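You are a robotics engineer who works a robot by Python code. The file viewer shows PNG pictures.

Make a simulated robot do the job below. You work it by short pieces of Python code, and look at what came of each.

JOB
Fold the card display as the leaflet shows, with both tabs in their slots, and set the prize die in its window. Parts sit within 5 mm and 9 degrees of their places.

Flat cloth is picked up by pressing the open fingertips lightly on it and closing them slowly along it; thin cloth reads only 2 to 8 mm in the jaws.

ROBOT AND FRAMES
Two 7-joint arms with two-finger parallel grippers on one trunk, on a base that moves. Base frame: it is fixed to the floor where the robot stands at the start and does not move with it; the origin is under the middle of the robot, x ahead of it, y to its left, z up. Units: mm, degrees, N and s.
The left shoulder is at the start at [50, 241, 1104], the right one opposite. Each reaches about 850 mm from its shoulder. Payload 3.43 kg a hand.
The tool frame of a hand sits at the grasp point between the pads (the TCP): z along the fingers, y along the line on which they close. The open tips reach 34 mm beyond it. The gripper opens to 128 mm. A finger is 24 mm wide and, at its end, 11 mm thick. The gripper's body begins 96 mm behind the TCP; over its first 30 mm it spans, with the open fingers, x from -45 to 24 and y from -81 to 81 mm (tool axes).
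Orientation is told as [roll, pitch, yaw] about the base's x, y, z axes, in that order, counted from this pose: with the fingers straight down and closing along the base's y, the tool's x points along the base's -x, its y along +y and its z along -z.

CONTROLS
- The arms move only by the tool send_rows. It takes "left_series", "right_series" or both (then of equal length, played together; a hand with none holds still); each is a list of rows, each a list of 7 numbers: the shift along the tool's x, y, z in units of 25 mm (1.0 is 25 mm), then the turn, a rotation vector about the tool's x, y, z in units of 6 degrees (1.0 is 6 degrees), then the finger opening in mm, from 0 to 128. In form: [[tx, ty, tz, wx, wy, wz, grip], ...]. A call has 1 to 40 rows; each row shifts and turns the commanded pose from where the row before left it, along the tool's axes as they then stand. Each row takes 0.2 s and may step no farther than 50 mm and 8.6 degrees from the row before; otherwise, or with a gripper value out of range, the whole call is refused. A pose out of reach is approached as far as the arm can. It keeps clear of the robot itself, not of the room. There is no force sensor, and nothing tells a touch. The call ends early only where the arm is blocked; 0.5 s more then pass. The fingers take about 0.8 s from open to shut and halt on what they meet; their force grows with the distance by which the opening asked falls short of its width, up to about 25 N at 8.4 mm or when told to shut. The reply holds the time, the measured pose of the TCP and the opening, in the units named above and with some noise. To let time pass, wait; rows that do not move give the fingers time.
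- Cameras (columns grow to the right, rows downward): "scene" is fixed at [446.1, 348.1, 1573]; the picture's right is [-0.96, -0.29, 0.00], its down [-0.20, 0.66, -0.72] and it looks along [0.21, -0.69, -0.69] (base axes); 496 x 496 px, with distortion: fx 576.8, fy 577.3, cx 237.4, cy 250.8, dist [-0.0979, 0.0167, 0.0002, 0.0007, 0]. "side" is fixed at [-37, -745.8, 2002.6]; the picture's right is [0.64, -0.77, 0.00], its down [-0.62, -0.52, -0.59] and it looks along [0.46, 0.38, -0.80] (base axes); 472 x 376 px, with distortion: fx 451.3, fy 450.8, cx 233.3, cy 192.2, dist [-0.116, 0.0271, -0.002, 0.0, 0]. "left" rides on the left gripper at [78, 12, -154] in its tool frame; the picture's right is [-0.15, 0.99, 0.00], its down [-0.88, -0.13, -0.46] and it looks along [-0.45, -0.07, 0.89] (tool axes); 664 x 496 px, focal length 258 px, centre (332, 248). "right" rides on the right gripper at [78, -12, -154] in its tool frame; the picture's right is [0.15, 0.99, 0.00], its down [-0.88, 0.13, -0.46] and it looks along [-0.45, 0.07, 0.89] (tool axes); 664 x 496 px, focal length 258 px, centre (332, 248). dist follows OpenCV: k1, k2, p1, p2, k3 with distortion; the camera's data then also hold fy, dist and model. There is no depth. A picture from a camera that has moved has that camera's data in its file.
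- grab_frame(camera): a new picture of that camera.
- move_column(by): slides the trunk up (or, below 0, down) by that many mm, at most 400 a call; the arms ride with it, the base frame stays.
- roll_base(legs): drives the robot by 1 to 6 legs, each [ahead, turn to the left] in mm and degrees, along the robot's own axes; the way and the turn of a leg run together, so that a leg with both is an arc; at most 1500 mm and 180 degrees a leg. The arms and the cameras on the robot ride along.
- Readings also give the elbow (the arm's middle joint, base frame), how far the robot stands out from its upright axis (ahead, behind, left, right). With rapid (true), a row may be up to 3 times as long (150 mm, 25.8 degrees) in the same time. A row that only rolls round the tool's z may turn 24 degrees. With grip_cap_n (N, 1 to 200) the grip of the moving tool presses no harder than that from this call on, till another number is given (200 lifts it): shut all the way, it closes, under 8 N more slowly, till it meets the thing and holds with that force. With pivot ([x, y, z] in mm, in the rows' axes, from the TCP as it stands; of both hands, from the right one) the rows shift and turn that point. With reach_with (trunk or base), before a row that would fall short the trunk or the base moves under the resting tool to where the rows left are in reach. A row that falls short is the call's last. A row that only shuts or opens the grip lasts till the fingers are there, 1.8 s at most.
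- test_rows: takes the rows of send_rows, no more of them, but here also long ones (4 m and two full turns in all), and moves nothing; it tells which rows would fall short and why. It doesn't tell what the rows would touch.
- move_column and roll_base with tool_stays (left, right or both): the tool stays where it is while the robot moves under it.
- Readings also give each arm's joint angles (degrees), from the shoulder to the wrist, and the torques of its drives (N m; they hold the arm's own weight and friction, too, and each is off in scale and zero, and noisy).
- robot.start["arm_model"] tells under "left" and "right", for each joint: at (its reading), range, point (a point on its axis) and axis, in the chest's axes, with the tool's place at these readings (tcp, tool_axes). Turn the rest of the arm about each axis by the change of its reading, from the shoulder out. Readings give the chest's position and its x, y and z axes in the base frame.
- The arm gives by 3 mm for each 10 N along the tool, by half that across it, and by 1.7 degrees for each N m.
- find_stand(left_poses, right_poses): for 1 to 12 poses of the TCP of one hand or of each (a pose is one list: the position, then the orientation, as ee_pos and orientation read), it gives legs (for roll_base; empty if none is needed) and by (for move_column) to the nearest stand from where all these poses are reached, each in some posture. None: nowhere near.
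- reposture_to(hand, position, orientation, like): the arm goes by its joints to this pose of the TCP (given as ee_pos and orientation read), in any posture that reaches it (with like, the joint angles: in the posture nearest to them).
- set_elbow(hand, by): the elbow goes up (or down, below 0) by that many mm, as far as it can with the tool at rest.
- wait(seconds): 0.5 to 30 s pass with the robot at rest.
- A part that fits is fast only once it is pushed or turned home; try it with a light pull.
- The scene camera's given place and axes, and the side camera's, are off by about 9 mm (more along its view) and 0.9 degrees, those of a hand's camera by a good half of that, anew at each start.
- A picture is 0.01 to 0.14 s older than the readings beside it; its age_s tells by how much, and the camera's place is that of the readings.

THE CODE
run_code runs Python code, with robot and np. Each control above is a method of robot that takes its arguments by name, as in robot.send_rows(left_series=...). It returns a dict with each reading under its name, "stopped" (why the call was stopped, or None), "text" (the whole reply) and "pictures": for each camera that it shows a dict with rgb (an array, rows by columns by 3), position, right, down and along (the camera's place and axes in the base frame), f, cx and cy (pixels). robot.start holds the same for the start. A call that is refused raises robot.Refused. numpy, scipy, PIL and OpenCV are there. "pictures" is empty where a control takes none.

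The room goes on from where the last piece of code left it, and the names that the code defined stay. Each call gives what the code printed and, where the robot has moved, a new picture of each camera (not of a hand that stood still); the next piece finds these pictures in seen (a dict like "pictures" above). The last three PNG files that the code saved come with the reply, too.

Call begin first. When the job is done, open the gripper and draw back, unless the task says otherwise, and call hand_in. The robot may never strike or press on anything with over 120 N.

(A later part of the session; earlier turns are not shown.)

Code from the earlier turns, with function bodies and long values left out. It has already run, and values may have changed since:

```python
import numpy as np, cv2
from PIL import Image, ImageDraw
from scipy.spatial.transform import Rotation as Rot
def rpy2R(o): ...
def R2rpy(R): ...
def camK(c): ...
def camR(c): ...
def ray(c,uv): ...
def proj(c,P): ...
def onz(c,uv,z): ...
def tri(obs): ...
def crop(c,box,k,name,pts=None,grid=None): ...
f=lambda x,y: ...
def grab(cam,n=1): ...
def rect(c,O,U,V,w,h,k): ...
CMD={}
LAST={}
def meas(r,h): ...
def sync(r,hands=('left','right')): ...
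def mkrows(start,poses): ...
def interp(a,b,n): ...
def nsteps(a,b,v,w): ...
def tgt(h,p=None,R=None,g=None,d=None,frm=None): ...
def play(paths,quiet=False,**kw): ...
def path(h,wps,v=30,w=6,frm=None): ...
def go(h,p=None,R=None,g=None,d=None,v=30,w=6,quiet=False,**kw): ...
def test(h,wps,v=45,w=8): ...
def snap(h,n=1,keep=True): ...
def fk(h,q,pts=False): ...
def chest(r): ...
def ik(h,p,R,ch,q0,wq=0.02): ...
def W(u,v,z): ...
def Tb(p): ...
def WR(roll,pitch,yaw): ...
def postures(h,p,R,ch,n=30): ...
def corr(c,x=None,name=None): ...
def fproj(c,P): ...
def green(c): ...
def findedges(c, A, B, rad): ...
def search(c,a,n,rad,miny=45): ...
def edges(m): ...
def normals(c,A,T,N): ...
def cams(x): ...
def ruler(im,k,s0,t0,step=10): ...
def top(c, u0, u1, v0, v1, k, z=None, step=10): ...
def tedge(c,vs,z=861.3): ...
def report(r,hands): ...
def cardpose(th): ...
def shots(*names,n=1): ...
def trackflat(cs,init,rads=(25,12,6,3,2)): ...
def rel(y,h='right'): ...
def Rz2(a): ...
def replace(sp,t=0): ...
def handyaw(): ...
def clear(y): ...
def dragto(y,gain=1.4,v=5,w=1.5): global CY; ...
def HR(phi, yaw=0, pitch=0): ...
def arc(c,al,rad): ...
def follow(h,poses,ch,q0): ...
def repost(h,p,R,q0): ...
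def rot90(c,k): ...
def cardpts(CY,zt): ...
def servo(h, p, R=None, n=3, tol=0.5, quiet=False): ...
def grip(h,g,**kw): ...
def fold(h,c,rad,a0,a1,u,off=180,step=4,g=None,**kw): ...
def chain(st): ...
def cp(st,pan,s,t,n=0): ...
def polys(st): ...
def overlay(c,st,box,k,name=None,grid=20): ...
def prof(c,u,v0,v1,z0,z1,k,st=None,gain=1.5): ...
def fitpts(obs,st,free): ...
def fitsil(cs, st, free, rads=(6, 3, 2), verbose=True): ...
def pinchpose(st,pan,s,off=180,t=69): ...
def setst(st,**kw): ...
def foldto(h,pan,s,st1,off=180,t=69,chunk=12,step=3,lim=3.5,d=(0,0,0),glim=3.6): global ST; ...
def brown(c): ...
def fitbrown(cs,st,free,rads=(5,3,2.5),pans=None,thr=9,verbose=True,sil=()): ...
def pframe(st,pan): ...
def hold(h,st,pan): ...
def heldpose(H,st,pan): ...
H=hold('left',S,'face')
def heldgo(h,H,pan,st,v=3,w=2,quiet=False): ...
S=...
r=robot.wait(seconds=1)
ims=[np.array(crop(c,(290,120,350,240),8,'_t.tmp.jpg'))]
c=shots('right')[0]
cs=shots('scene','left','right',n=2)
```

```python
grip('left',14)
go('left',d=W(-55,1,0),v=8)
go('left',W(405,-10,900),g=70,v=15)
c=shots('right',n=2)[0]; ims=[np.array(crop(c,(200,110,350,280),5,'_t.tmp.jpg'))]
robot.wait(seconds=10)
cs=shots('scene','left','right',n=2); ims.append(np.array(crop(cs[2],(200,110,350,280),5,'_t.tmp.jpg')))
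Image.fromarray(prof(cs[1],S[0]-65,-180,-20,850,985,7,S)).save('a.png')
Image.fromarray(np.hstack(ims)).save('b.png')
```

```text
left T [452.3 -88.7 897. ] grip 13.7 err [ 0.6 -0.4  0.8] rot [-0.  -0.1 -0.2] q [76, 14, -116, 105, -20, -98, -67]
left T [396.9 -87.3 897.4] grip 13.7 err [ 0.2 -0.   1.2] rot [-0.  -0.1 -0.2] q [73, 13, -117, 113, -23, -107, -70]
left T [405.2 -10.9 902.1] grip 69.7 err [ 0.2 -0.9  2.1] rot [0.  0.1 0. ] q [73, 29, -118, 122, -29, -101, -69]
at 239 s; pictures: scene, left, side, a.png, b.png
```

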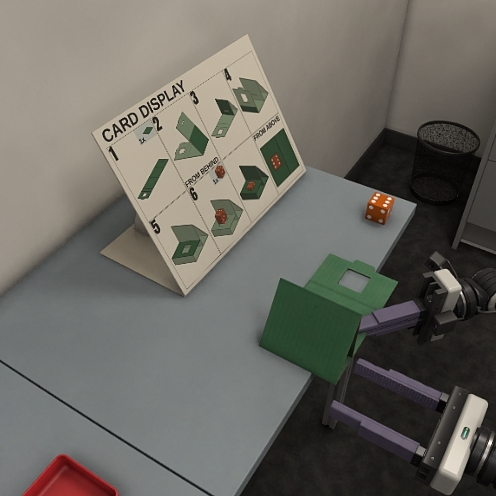

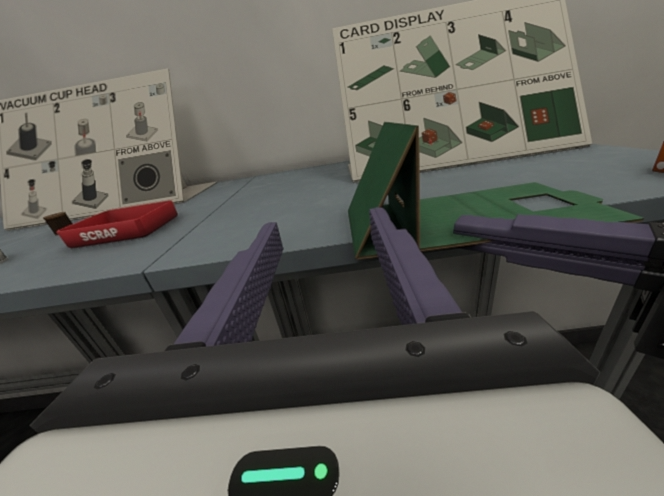

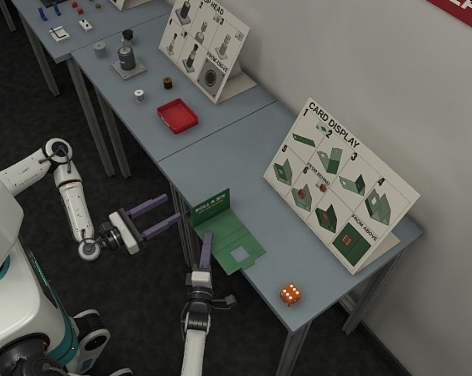

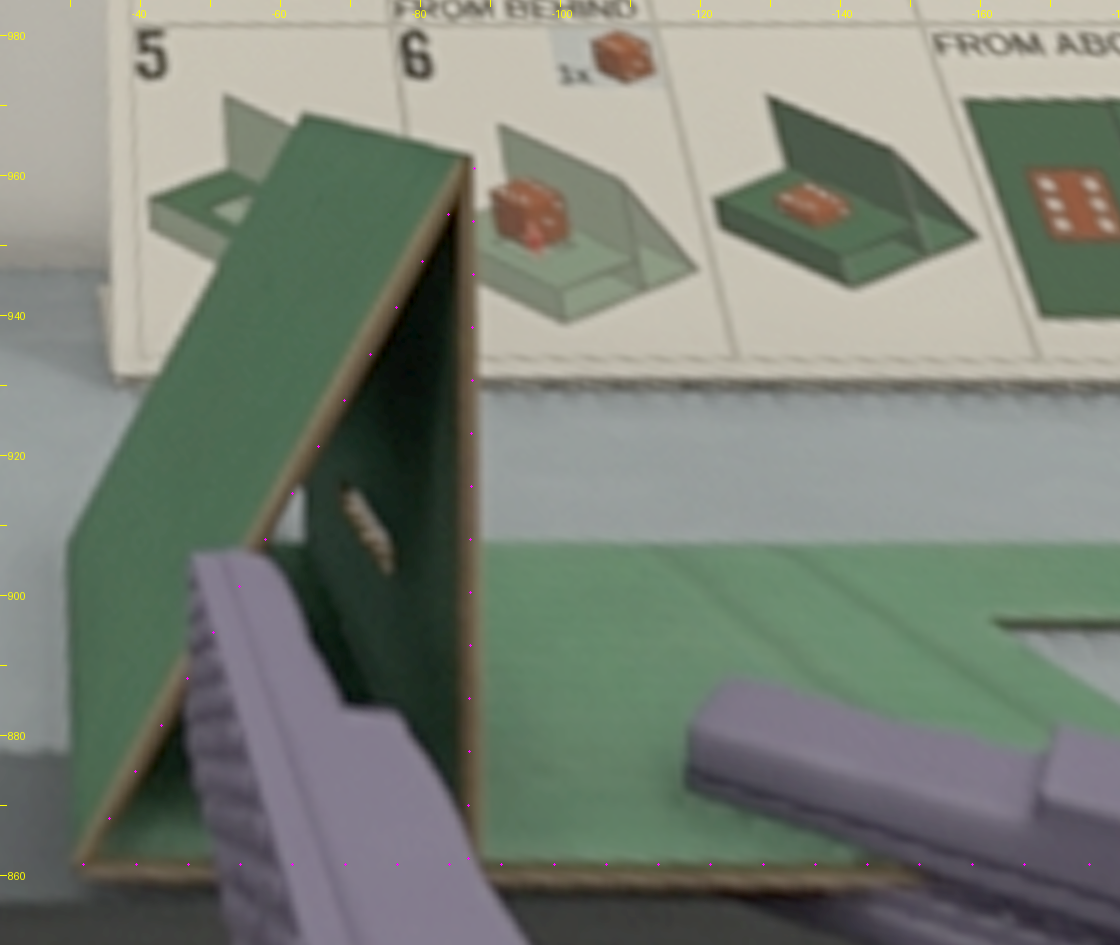

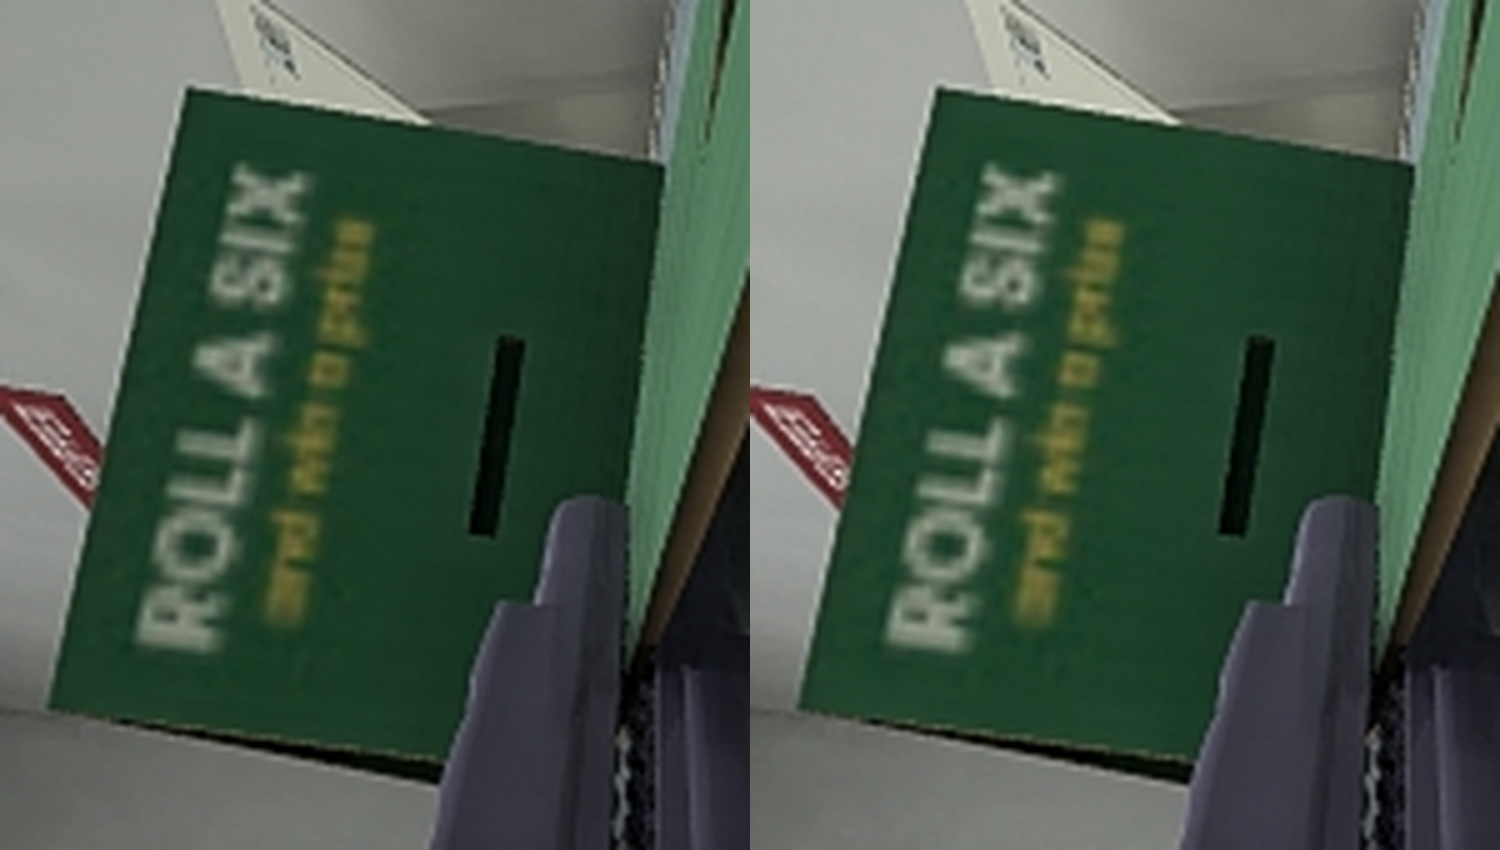

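```python
ST=np.array([521.3,-33.1,-1,0,0,118.7,151.2])
grip('right',24)
go('right',CMD['right'][0]-75*CMD['right'][1][:,2],v=12)
pA=cp(ST,'base',[218.5],75)[0]; RA=HR(0,-36)
wA=[tgt('left',pA-55*RA[:,2],RA,11),tgt('left',pA,RA,11)]
print(test('left',wA))
def shelfpose(st,s=43,t=68):
    o,s0,d=chain(st)['shelf']; al=np.degrees(np.arctan2(d[1],d[0]))
    return cp(st,'shelf',[s],t)[0],HR(al,st[2])
p,R=shelfpose(ST)
wB=[tgt('right',W(395,-260,880),HR(200,10),26),tgt('right',W(395,-250,870),HR(280,0),26),tgt('right',p-50*R[:,2],R,26),tgt('right',p,R,26)]
for a2,a1 in [(30,0),(60,0),(100,0),(80,30),(60,70),(62,115),(90,90)]:
    wB.append([*shelfpose(setst(ST,a1=a1,a2=a2)),0.])
print(test('right',wB))
```

```text
right T [ 460.4 -159.6  862.2] grip 24.7 err [ 0.3  1.3 -0.5] rot [0.  0.1 0.1] q [46, 45, -77, 97, -115, -15, 82]
right T [ 411.4 -216.7  862.8] grip 24.7 err [-0.2  1.4  0.2] rot [-0.1  0.2  0.1] q [44, 58, -80, 106, -117, -22, 85]
every row is in reach
every row is in reach
at 242 s; pictures: scene, right, side
```

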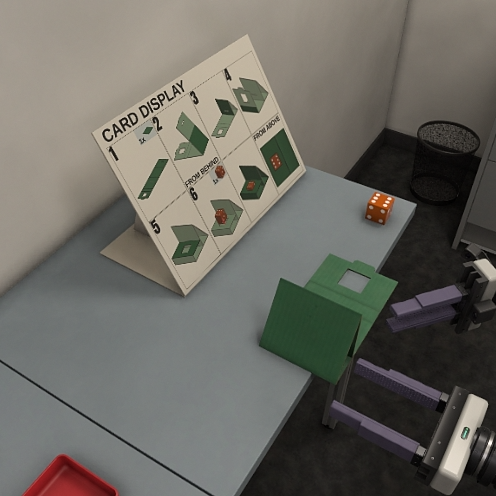

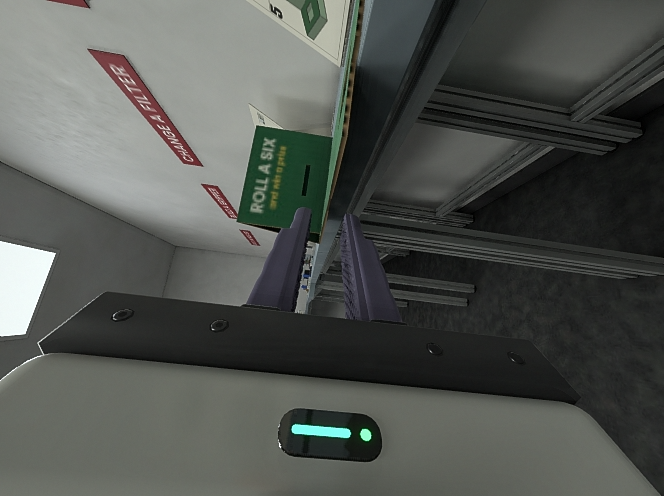

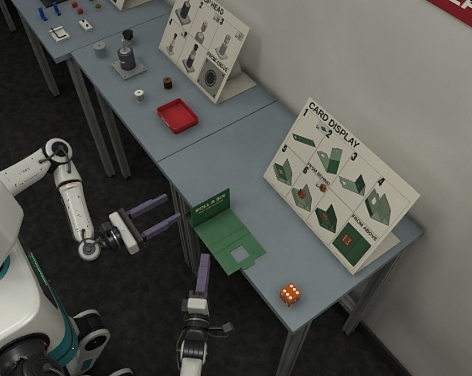

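```python
play({'right':path('right',wB[:2],v=20)}); cr=shots('right')
play({'right':path('right',wB[2:3],v=20)})
play({'left':path('left',wA[:1],v=15)}); servo('left',wA[0][0],RA)
cs=shots('scene','left','right',n=2)
print(fitsil(cs[:1],ST,[0,1,2],rads=(4,3,2)))
Image.fromarray(np.vstack([prof(c,ST[0]-66,-290,0,840,980,4.5,ST) for c in (cs[2],cr[0])])).save('a.png')
overlay(cs[1],ST,(200,100,420,330),4,'b.png');
```

```text
right T [ 395.7 -247.9  870.5] grip 26.3 err [0.7 2.1 0.5] rot [0.2 0.3 0.3] q [4, 30, -48, 121, -59, -55, 87]
right T [ 398.2 -227.3  860.1] grip 26.3 err [-1.6  0.8 -1.4] rot [0.  0.1 0.2] q [-7, 12, -35, 118, -66, -41, 157]
left T [401.1 -22.2 862. ] grip 11.3 err [-0.3 -1.2  0.5] rot [-0.2  0.2 -0.1] q [57, 53, -102, 116, -66, -43, 37]
servo left [399.9 -20.7 861.1] cmd [399.5 -20.4 860.4]
sil [521.6 -35.8  -1.3   0.    0.  118.7 151.2] n 123 med 0.15
[521.6 -35.8  -1.3   0.    0.  118.7 151.2]
at 256 s; pictures: scene, right, left, side, a.png, b.png
```

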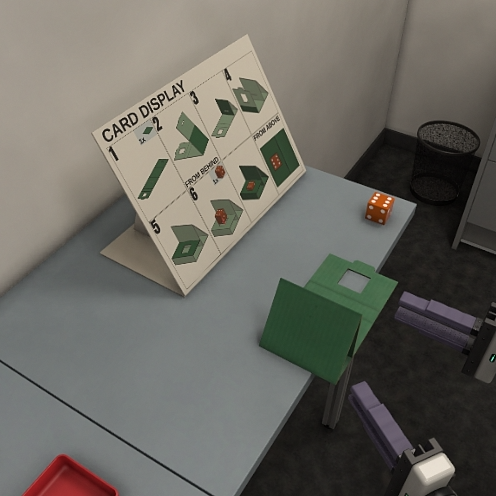

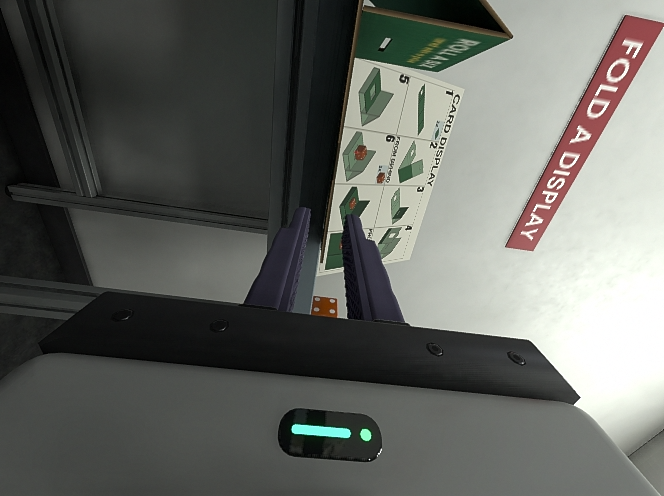

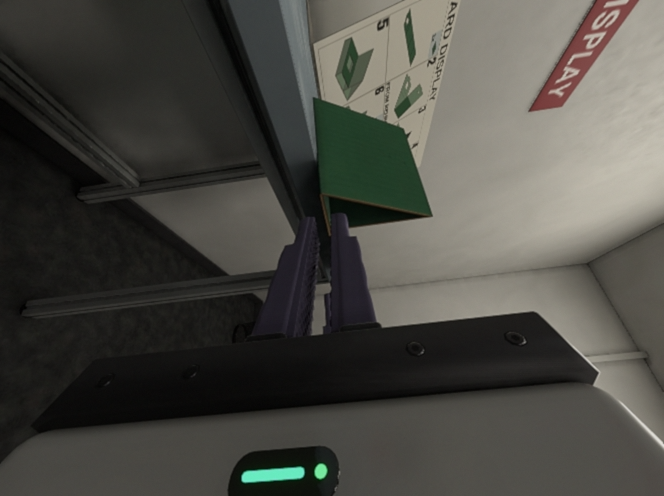

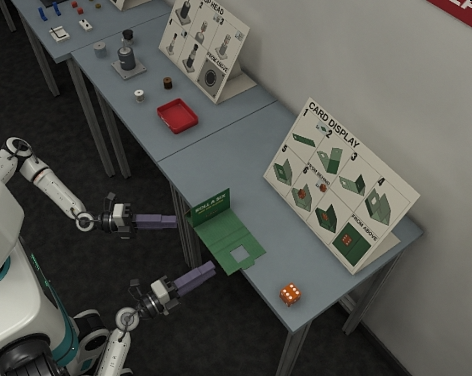

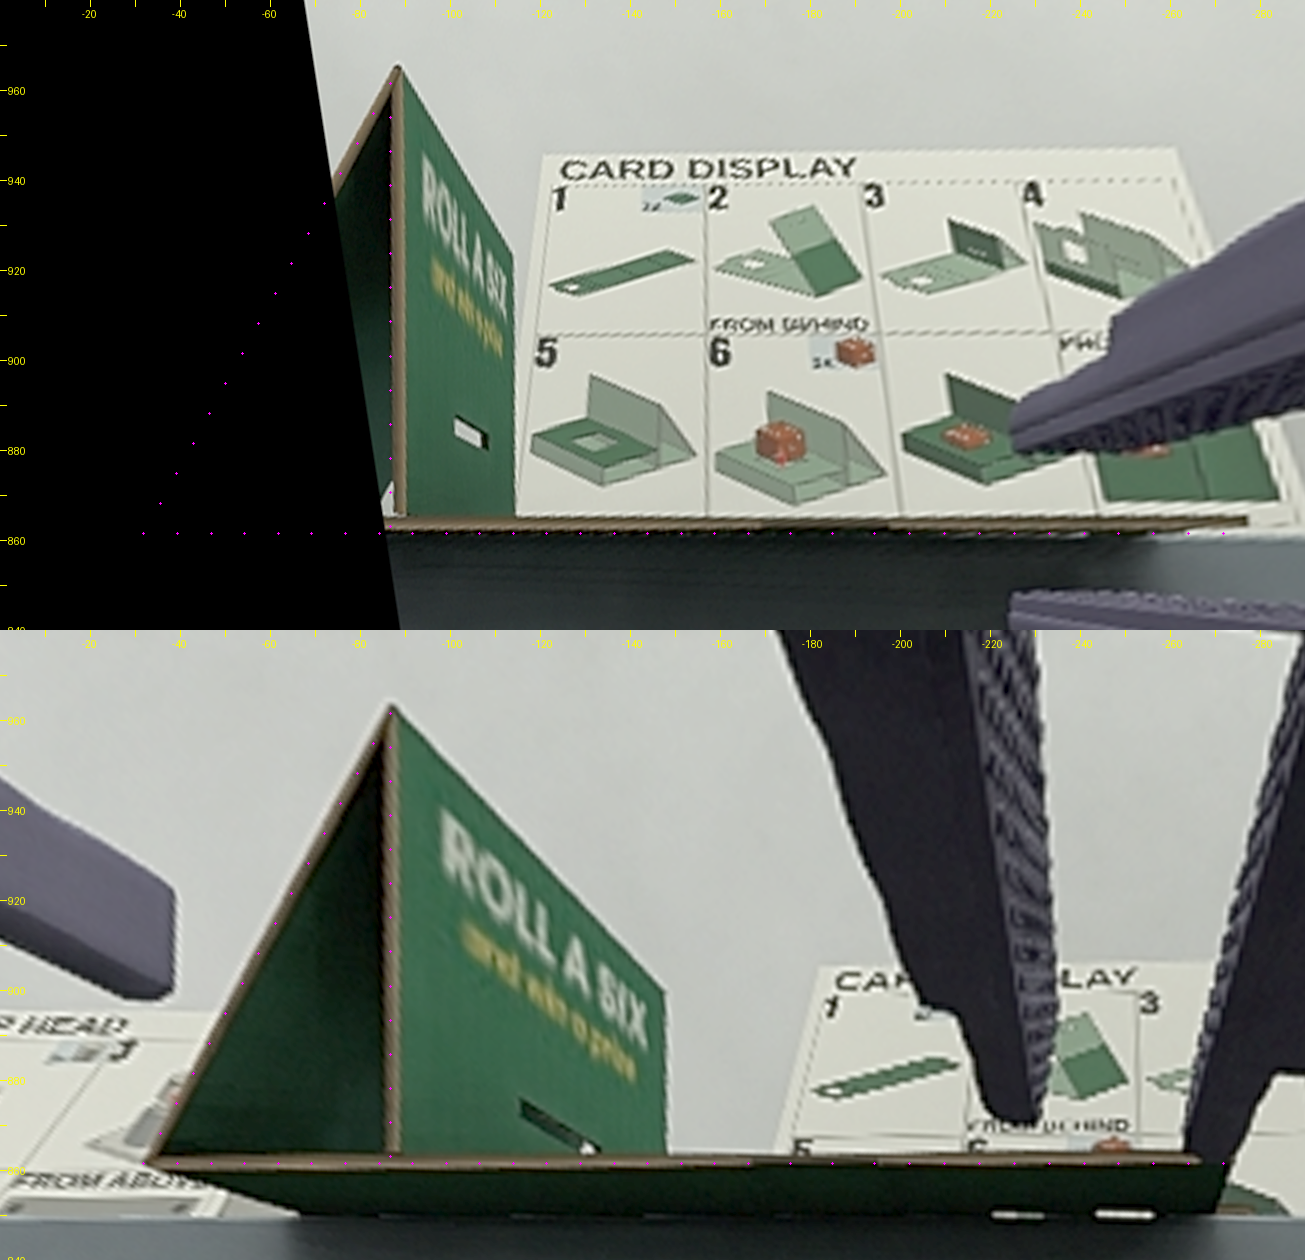

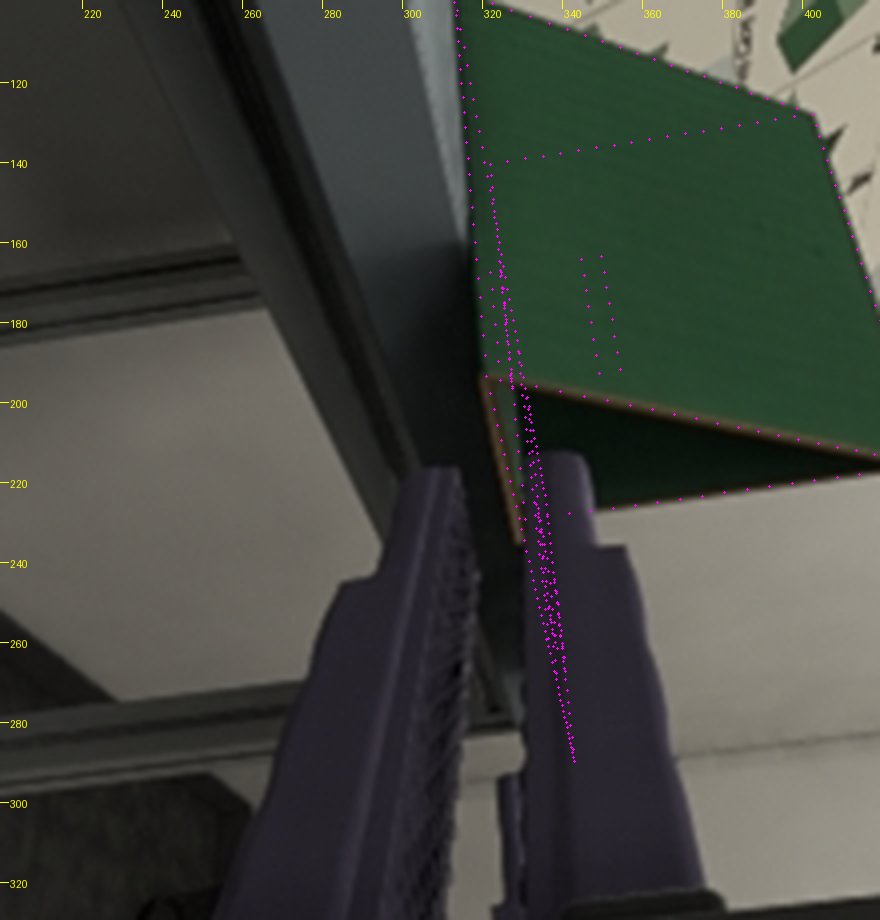

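```python
ST=np.array([521.4,-34.7,-1.1,0,0,118.7,151.2])
pA=cp(ST,'base',[218.5],75)[0]
off=CMD['left'][0]-meas(LAST['r'],'left')[0]
for dd in (35,20,10,0):
    r=go('left',pA-dd*RA[:,2]+off,v=5)
    if np.linalg.norm(meas(r,'left')[0]-(pA-dd*RA[:,2]))>3: print('HALT'); break
else:
    servo('left',pA,RA)
cs=shots('scene','left','right',n=2)
print(fitsil(cs[:1],ST,[0,1,2],rads=(4,3,2)))
overlay(cs[1],ST,(240,130,420,300),5,'b.png');
```

```text
left T [416.7 -34.4 862.5] grip 11.3 err [-0.5 -0.4  1.7] rot [0.1 0.3 0.2] q [58, 50, -102, 113, -63, -43, 35]
left T [430.8 -43.3 862.2] grip 11.3 err [ 1.5 -0.5  1.4] rot [0.1 0.3 0.2] q [59, 48, -102, 110, -61, -42, 35]
left T [439.2 -48.9 862. ] grip 11.3 err [ 1.7 -0.2  1.2] rot [-0.   0.3  0.2] q [59, 46, -101, 109, -61, -42, 35]
left T [446.5 -54.5 862.8] grip 11.3 err [ 0.9 -0.   2. ] rot [0.1 0.3 0.3] q [60, 45, -101, 107, -60, -41, 35]
servo left [446.6 -54.4 862.9] cmd [445.6 -53.9 860.5]
sil [521.9 -35.9  -1.4   0.    0.  118.7 151.2] n 111 med 0.12
[521.9 -35.9  -1.4   0.    0.  118.7 151.2]
at 261 s; pictures: scene, left, side, b.png
```

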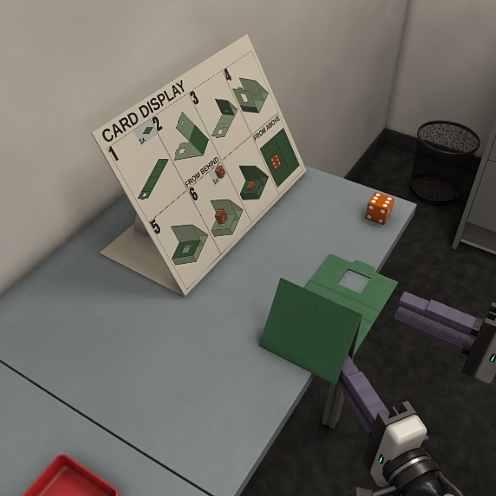

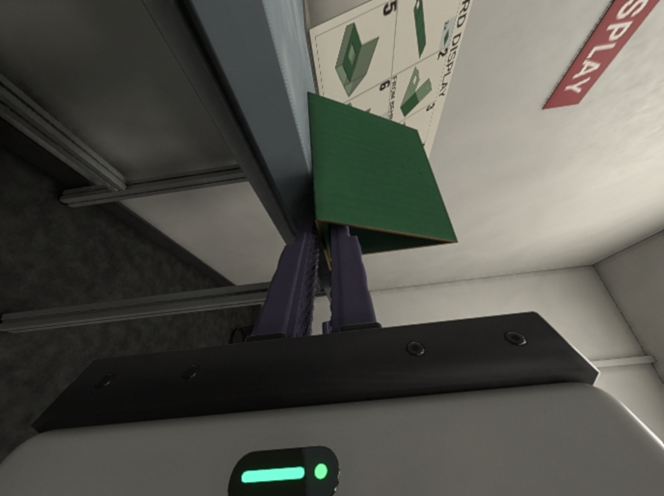

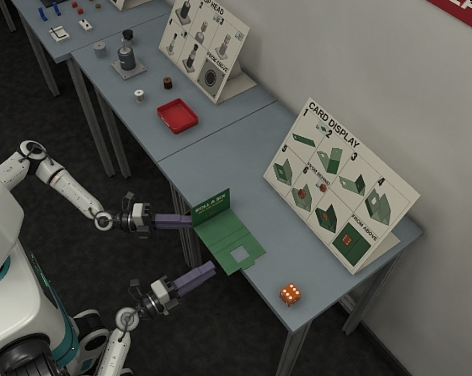

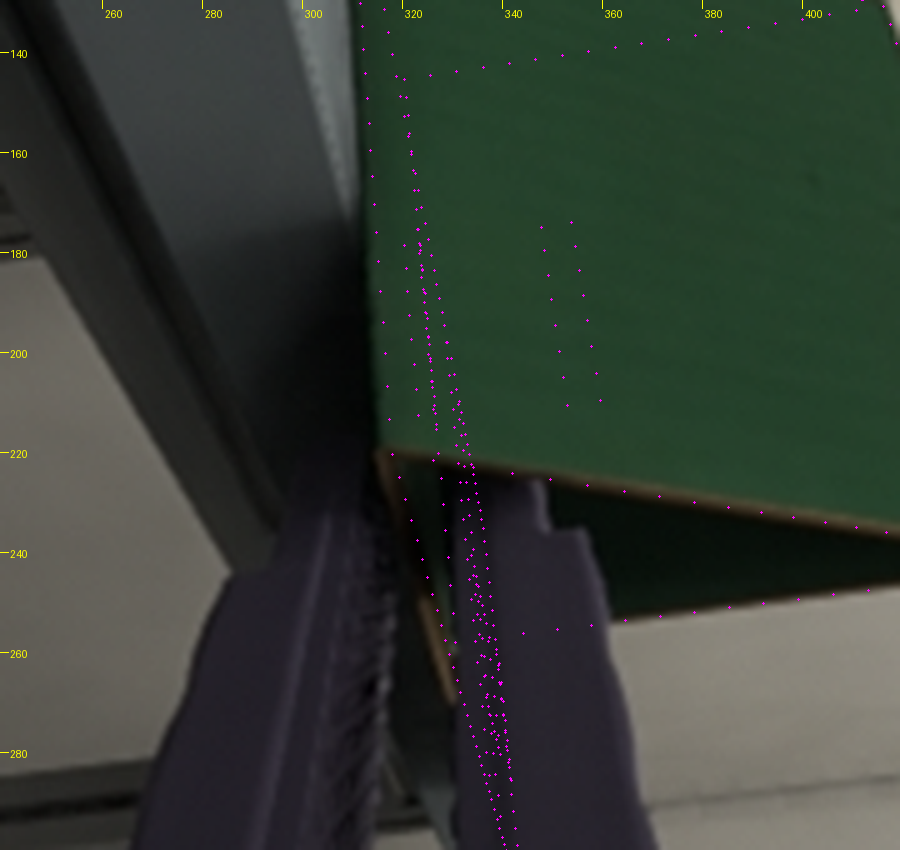

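```python
servo('left',pA,RA,n=3,tol=.8)
grip('left',0,grip_cap_n=200)
cs=shots('scene','left',n=2); S=fitsil(cs[:1],ST,[0,1,2],rads=(4,3,2))
ST=np.array([521.6,-34.8,-1.25,0,0,118.7,151.2])
p,R=shelfpose(ST); print(Tb(p))
go('right',p,R,v=10); servo('right',p,R,n=4)
grip('right',0,grip_cap_n=20); report(LAST['r'],['left'])
```

```text
servo left [445.8 -54.4 861.4] cmd [445.1 -54.2 859.4]
left T [445.8 -54.6 861.2] grip 1.9 err [ 0.6 -0.4  1.8] rot [ 0.  -0.2  0.1] q [59, 45, -100, 107, -62, -41, 36]
sil [521.6 -36.1  -1.2   0.    0.  118.7 151.2] n 111 med 0.19
[ 449.3 -230.3  861.5]
right T [ 448.  -229.1  859.4] grip 26.3 err [-1.3  1.2 -2.1] rot [0.  0.1 0.4] q [1, 11, -33, 110, -61, -39, 156]
servo right [ 449.5 -230.7  861.2] cmd [ 450.5 -231.8  863.6]
right T [ 449.2 -230.7  861.5] grip 2.0 err [-1.3  1.  -2.1] rot [-0.1  0.3  0.2] q [2, 11, -34, 110, -61, -40, 156]
left T [445.7 -54.6 861.5] grip 2.2 err [ 0.5 -0.5  2.1] rot [-0.1 -0.1  0.2] q [59, 45, -100, 106, -62, -41, 36]
at 268 s; pictures: scene, right, left, side
```

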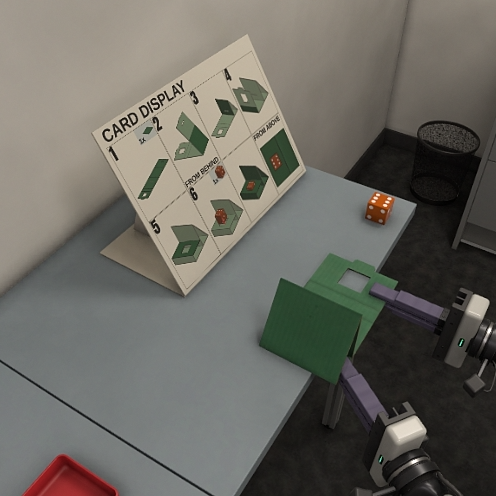

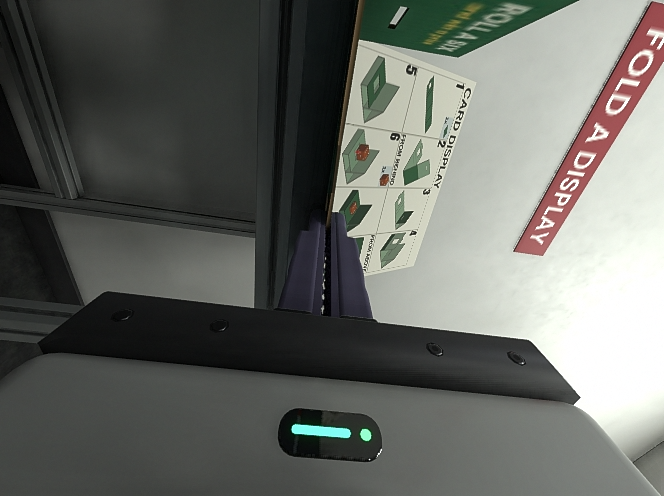

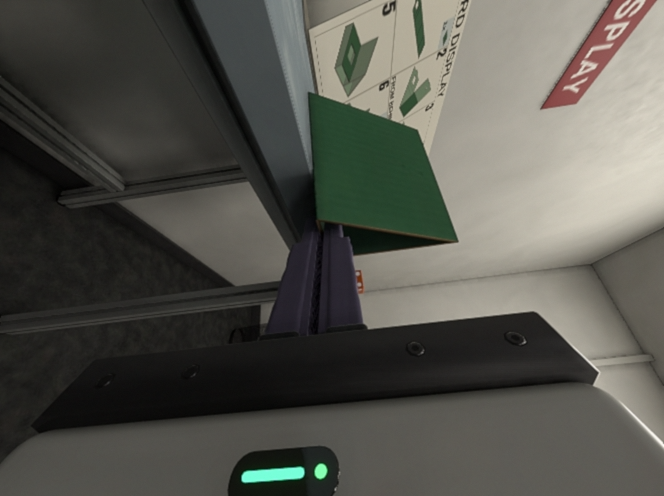

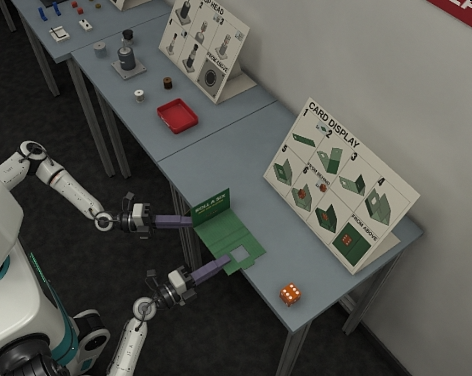

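```python
OFFB=np.array([.8,-1.1,1.5])
def foldB(st1,chunk=12,step=3,lim=3.0,glim=3.4,d=(0,0,0)):
    global ST
    h='right';st0=ST.copy(); dd=st1-st0; span=max(np.abs(dd).max(),abs(dd[3]+dd[4])); n=max(1,int(np.ceil(span/step))); per=max(1,int(chunk/step))
    sts=[st0+dd*i/n for i in range(1,n+1)]
    for i in range(0,n,per):
        ps=[]
        for s_ in sts[i:i+per]:
            p,R=shelfpose(s_); ps.append([p+W(*(OFFB+d)),R,CMD[h][2]])
        r=play({h:ps},quiet=True); ST=sts[i:i+per][-1].copy()
        e=Tb(meas(r,h)[0]-CMD[h][0])+OFFB; e2=Tb(meas(r,'left')[0]-pA)
        er=Tb(np.degrees(Rot.from_matrix(meas(r,h)[1]@CMD[h][1].T).as_rotvec()))
        print(ST[3:5],'err',e,'rot',er,'g',r[h+'_grip_width'],'| A',e2,r['left_grip_width'],'tq',r[h+'_joint torques'][4:],'q',np.round(r[h+'_joint angles']).astype(int).tolist())
        if np.linalg.norm(e)>lim or (CMD[h][2]<1 and r[h+'_grip_width']>glim) or np.abs(er).max()>1.5: print('HALT'); return False
    return True
ok=foldB(setst(ST,a2=72))
if ok: ok=foldB(setst(ST,a2=90),chunk=6)
cs=shots('scene','left','right',n=2)
Image.fromarray(prof(cs[2],ST[0]-67.5,-220,-60,840,980,7,ST)).save('a.png')
```

```text
[ 0. 12.] err [ 0.2 -0.1  0.2] rot [ 0.1  0.2 -0.1] g 2.0 | A [-0.6  0.6  0.3] 1.9 tq [-0.59, 1.24, -0.11] q [4, 13, -36, 112, -58, -44, 143]
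[ 0. 24.] err [ 0.3 -0.9 -0.8] rot [-0.3  0.1  0. ] g 2.0 | A [0.3 0.9 0.2] 1.9 tq [-0.57, 1.5, -0.17] q [7, 15, -39, 113, -56, -48, 131]
[ 0. 36.] err [ 0.6 -0.5 -0.2] rot [-0.1  0.2  0. ] g 2.0 | A [0.5 1.4 0.4] 1.9 tq [-0.68, 1.65, -0.1] q [10, 17, -42, 114, -53, -52, 119]
[ 0. 48.] err [ 1.9 -0.6 -0.5] rot [-0.1 -0.1  0. ] g 2.0 | A [-0.2  2.5  0.7] 1.9 tq [-0.43, 1.6, -0.16] q [14, 18, -46, 115, -52, -56, 107]
[ 0. 60.] err [-0.7 -2.2  0.2] rot [-0. -0.  0.] g 2.0 | A [-0.2  2.5  0.6] 1.9 tq [-0.44, 1.6, -0.16] q [17, 18, -49, 115, -51, -60, 95]
[ 0. 72.] err [0.1 0.  1.1] rot [-0.1 -0.1 -0.1] g 2.0 | A [-0.1  2.6  0.4] 1.9 tq [-0.47, 1.5, -0.09] q [20, 17, -52, 114, -51, -63, 84]
[ 0. 78.] err [ 0.2 -1.2  1.6] rot [-0.1 -0.1  0. ] g 2.0 | A [-0.   2.6  0.4] 1.9 tq [-0.56, 1.23, -0.1] q [22, 17, -54, 114, -51, -65, 79]
[ 0. 84.] err [ 0.2 -0.3  1.1] rot [-0.1 -0.1 -0.1] g 2.0 | A [-0.1  2.6  0.4] 1.9 tq [-0.44, 1.23, -0.2] q [23, 17, -56, 113, -50, -67, 74]
[ 0. 90.] err [-0.5 -0.6  1. ] rot [-0.3 -0.2  0. ] g 2.0 | A [-0.2  2.4  0.3] 1.9 tq [-0.43, 1.31, -0.14] q [25, 16, -58, 112, -50, -68, 68]
at 277 s; pictures: scene, right, side, a.png
```

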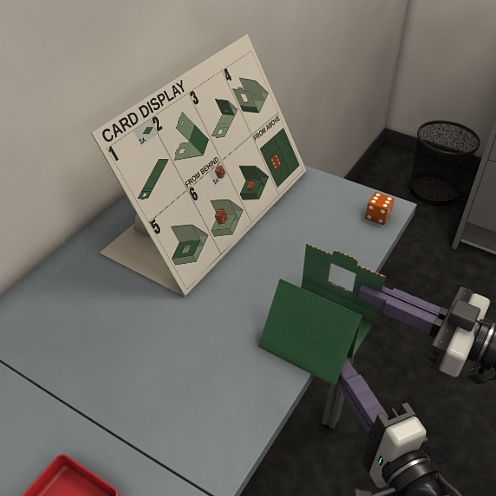

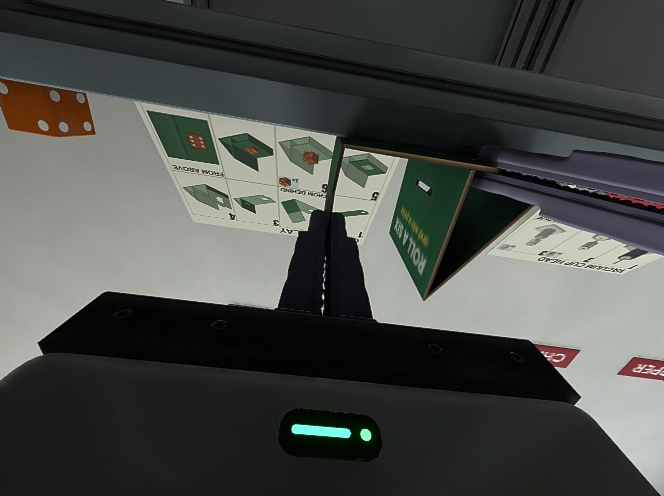

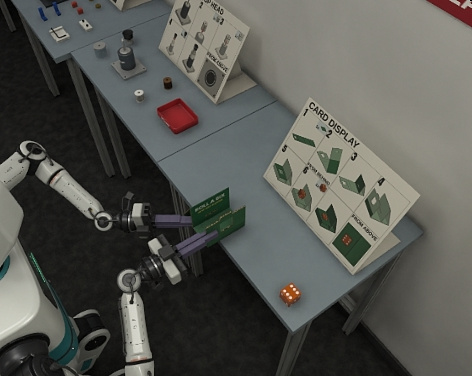

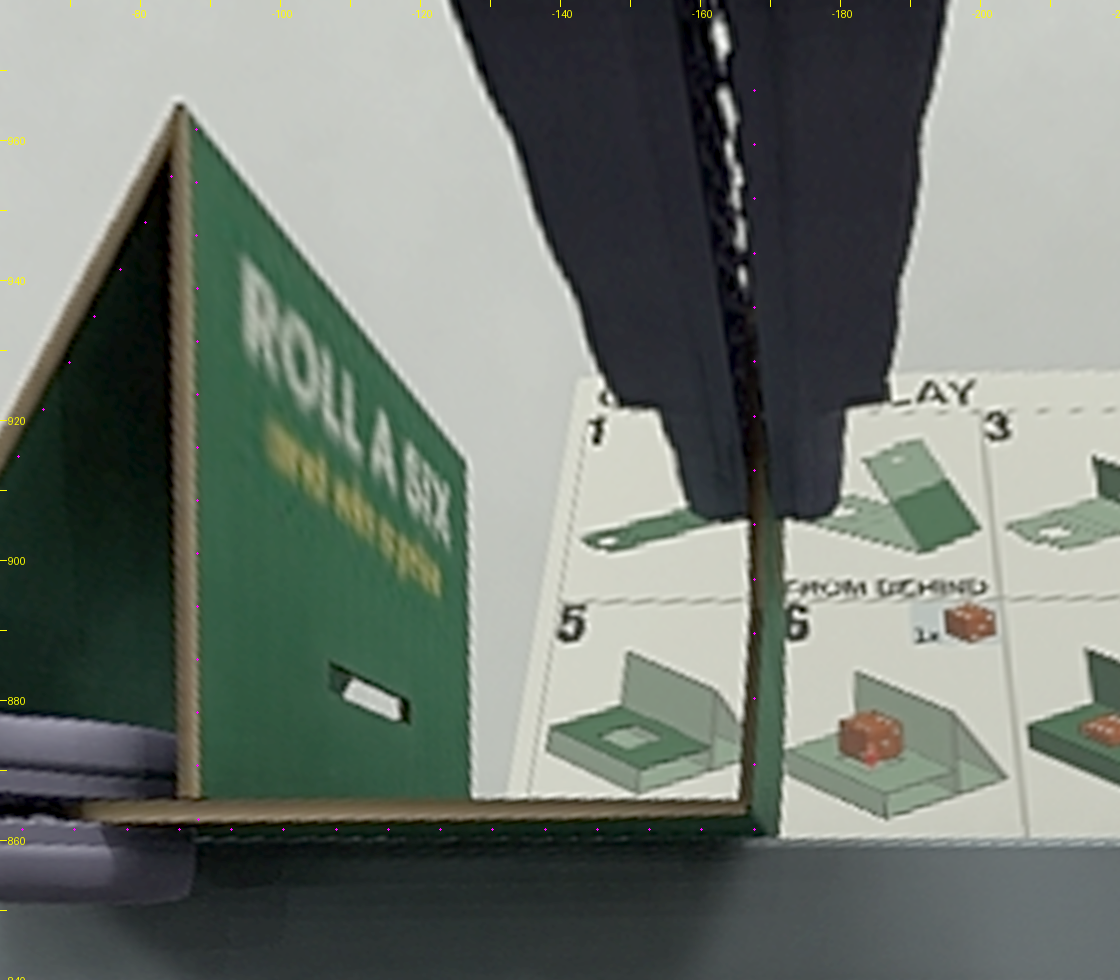

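```python
ST[1]=-33.6
def pmeas(c,st,k=7,box=(-220,-60,840,980)): return prof(c,st[0]-67.5,*box,k,st)
ims=[]
for a in (102,114):
    ok=foldB(setst(ST,a2=a),chunk=4,step=2,glim=2.8)
    c=shots('right',n=2)[0]; ims.append(pmeas(c,ST,5))
    if not ok: break
Image.fromarray(np.hstack(ims)).save('a.png')
```

```text
[ 0. 94.] err [ 1.4 -0.4 -0.1] rot [-0.4 -0.1 -0. ] g 2.0 | A [-0.1  2.6  0.3] 1.9 tq [-0.47, 1.33, -0.03] q [26, 16, -59, 111, -51, -69, 65]
[ 0. 98.] err [-0.2 -1.3 -0.2] rot [-0.3 -0.2  0.1] g 2.0 | A [-0.1  2.6  0.3] 2.1 tq [-0.52, 1.42, -0.1] q [26, 15, -60, 111, -51, -69, 61]
[  0. 102.] err [1.  0.1 0.5] rot [-0.3 -0.2  0.1] g 2.0 | A [-0.1  2.5  0.3] 2.1 tq [-0.55, 1.19, -0.14] q [28, 16, -61, 110, -50, -70, 58]
[  0. 106.] err [ 0.4 -0.9  0.9] rot [-0.3 -0.2  0.1] g 2.0 | A [-0.1  2.6  0.3] 2.1 tq [-0.78, 1.37, -0.11] q [28, 15, -62, 110, -51, -71, 55]
[  0. 110.] err [-0.1 -0.7  0.9] rot [-0.2 -0.1 -0. ] g 2.0 | A [-0.2  2.7  0.4] 1.7 tq [-0.75, 1.14, -0.19] q [29, 15, -63, 109, -50, -72, 52]
[  0. 114.] err [ 0.4 -0.9  1. ] rot [-0.2 -0.2 -0.2] g 2.0 | A [-0.2  2.7  0.3] 1.7 tq [-0.67, 1.42, -0.04] q [30, 14, -64, 108, -50, -73, 48]
at 282 s; pictures: scene, right, side, a.png
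```

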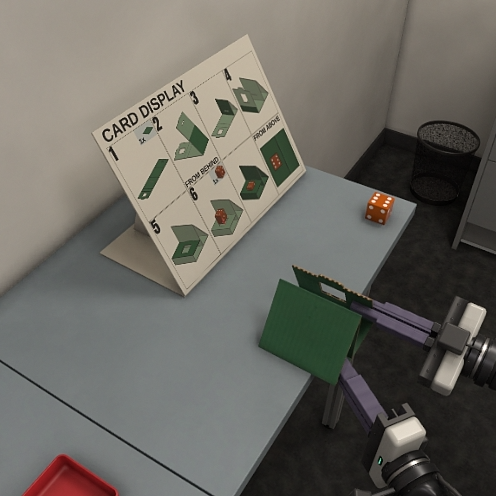

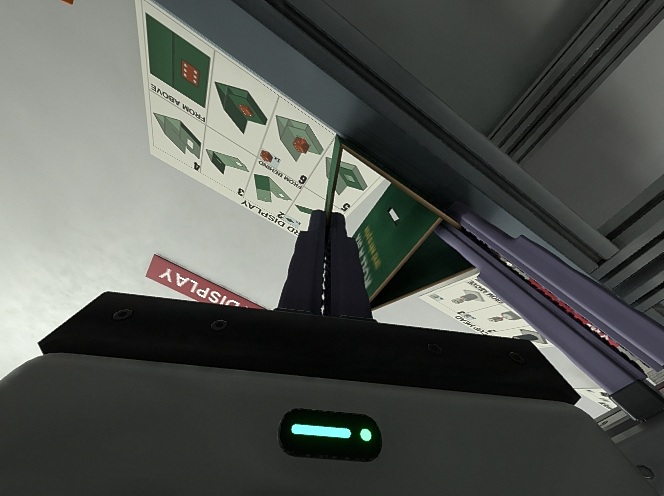

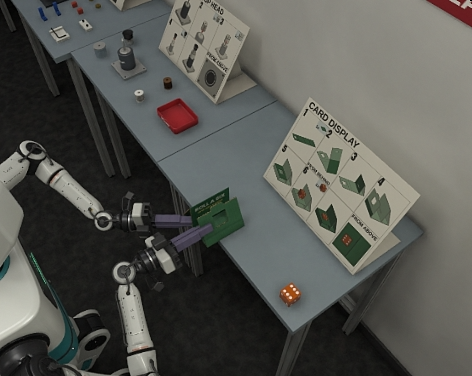

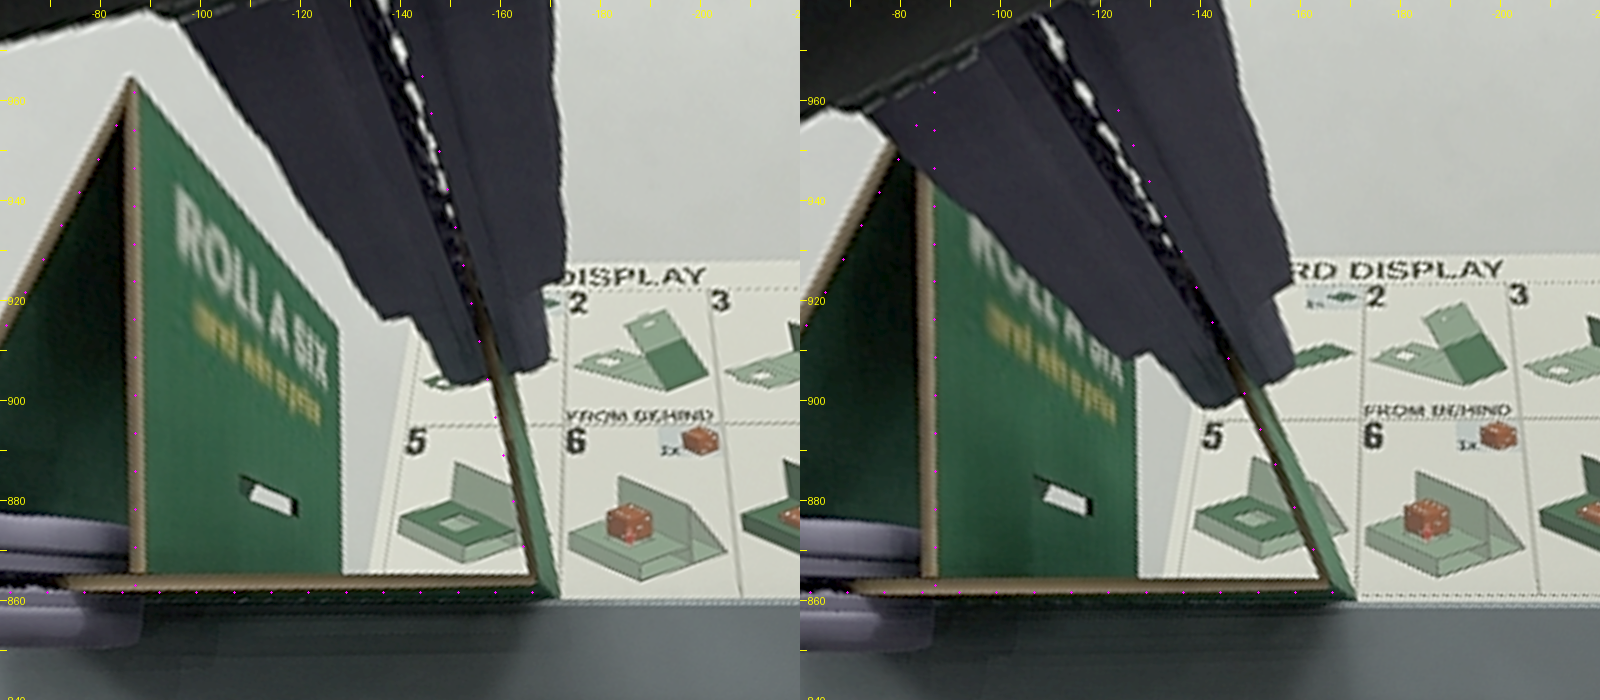

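```python
ok=foldB(setst(ST,a2=120),chunk=3,step=1.5,glim=2.8)
if ok: ok=foldB(setst(ST,a2=62,a1=55),chunk=12,glim=2.8)
if ok: ok=foldB(setst(ST,a2=62,a1=95),chunk=9,glim=2.8)
cs=shots('scene','left','right',n=2)
Image.fromarray(pmeas(cs[2],ST,8,(-210,-70,840,950))).save('a.png')
```

```text
[  0. 117.] err [ 0.7 -0.9  1.2] rot [-0.  -0.1  0.2] g 2.0 | A [-0.1  2.6  0.3] 1.9 tq [-0.6, 1.39, -0.14] q [30, 14, -65, 108, -50, -73, 46]
[  0. 120.] err [-0.3 -0.6  0.3] rot [-0.2 -0.2 -0.1] g 2.0 | A [-0.2  2.7  0.2] 1.9 tq [-0.7, 1.39, -0.14] q [31, 14, -66, 107, -51, -73, 44]
[ 11.  108.4] err [-0.8  2.  -0.2] rot [ 0.1 -0.1  0.1] g 2.0 | A [1.3 1.3 0.4] 1.9 tq [-1.03, 0.59, -0.26] q [31, 15, -66, 108, -50, -74, 44]
[22.  96.8] err [-0.1  1.7  0.6] rot [0.5 0.1 0.3] g 2.0 | A [ 1.  -1.1  0.1] 1.9 tq [-1.42, 0.12, -0.45] q [31, 16, -65, 109, -49, -74, 45]
[33.  85.2] err [-0.8  3.1  0.9] rot [ 0.6 -0.   0.2] g 2.0 | A [-0.9 -2.2 -0.5] 1.9 tq [-1.61, -0.47, -0.6] q [31, 16, -65, 110, -49, -73, 45]
HALT
at 286 s; pictures: scene, right, left, side, a.png
```

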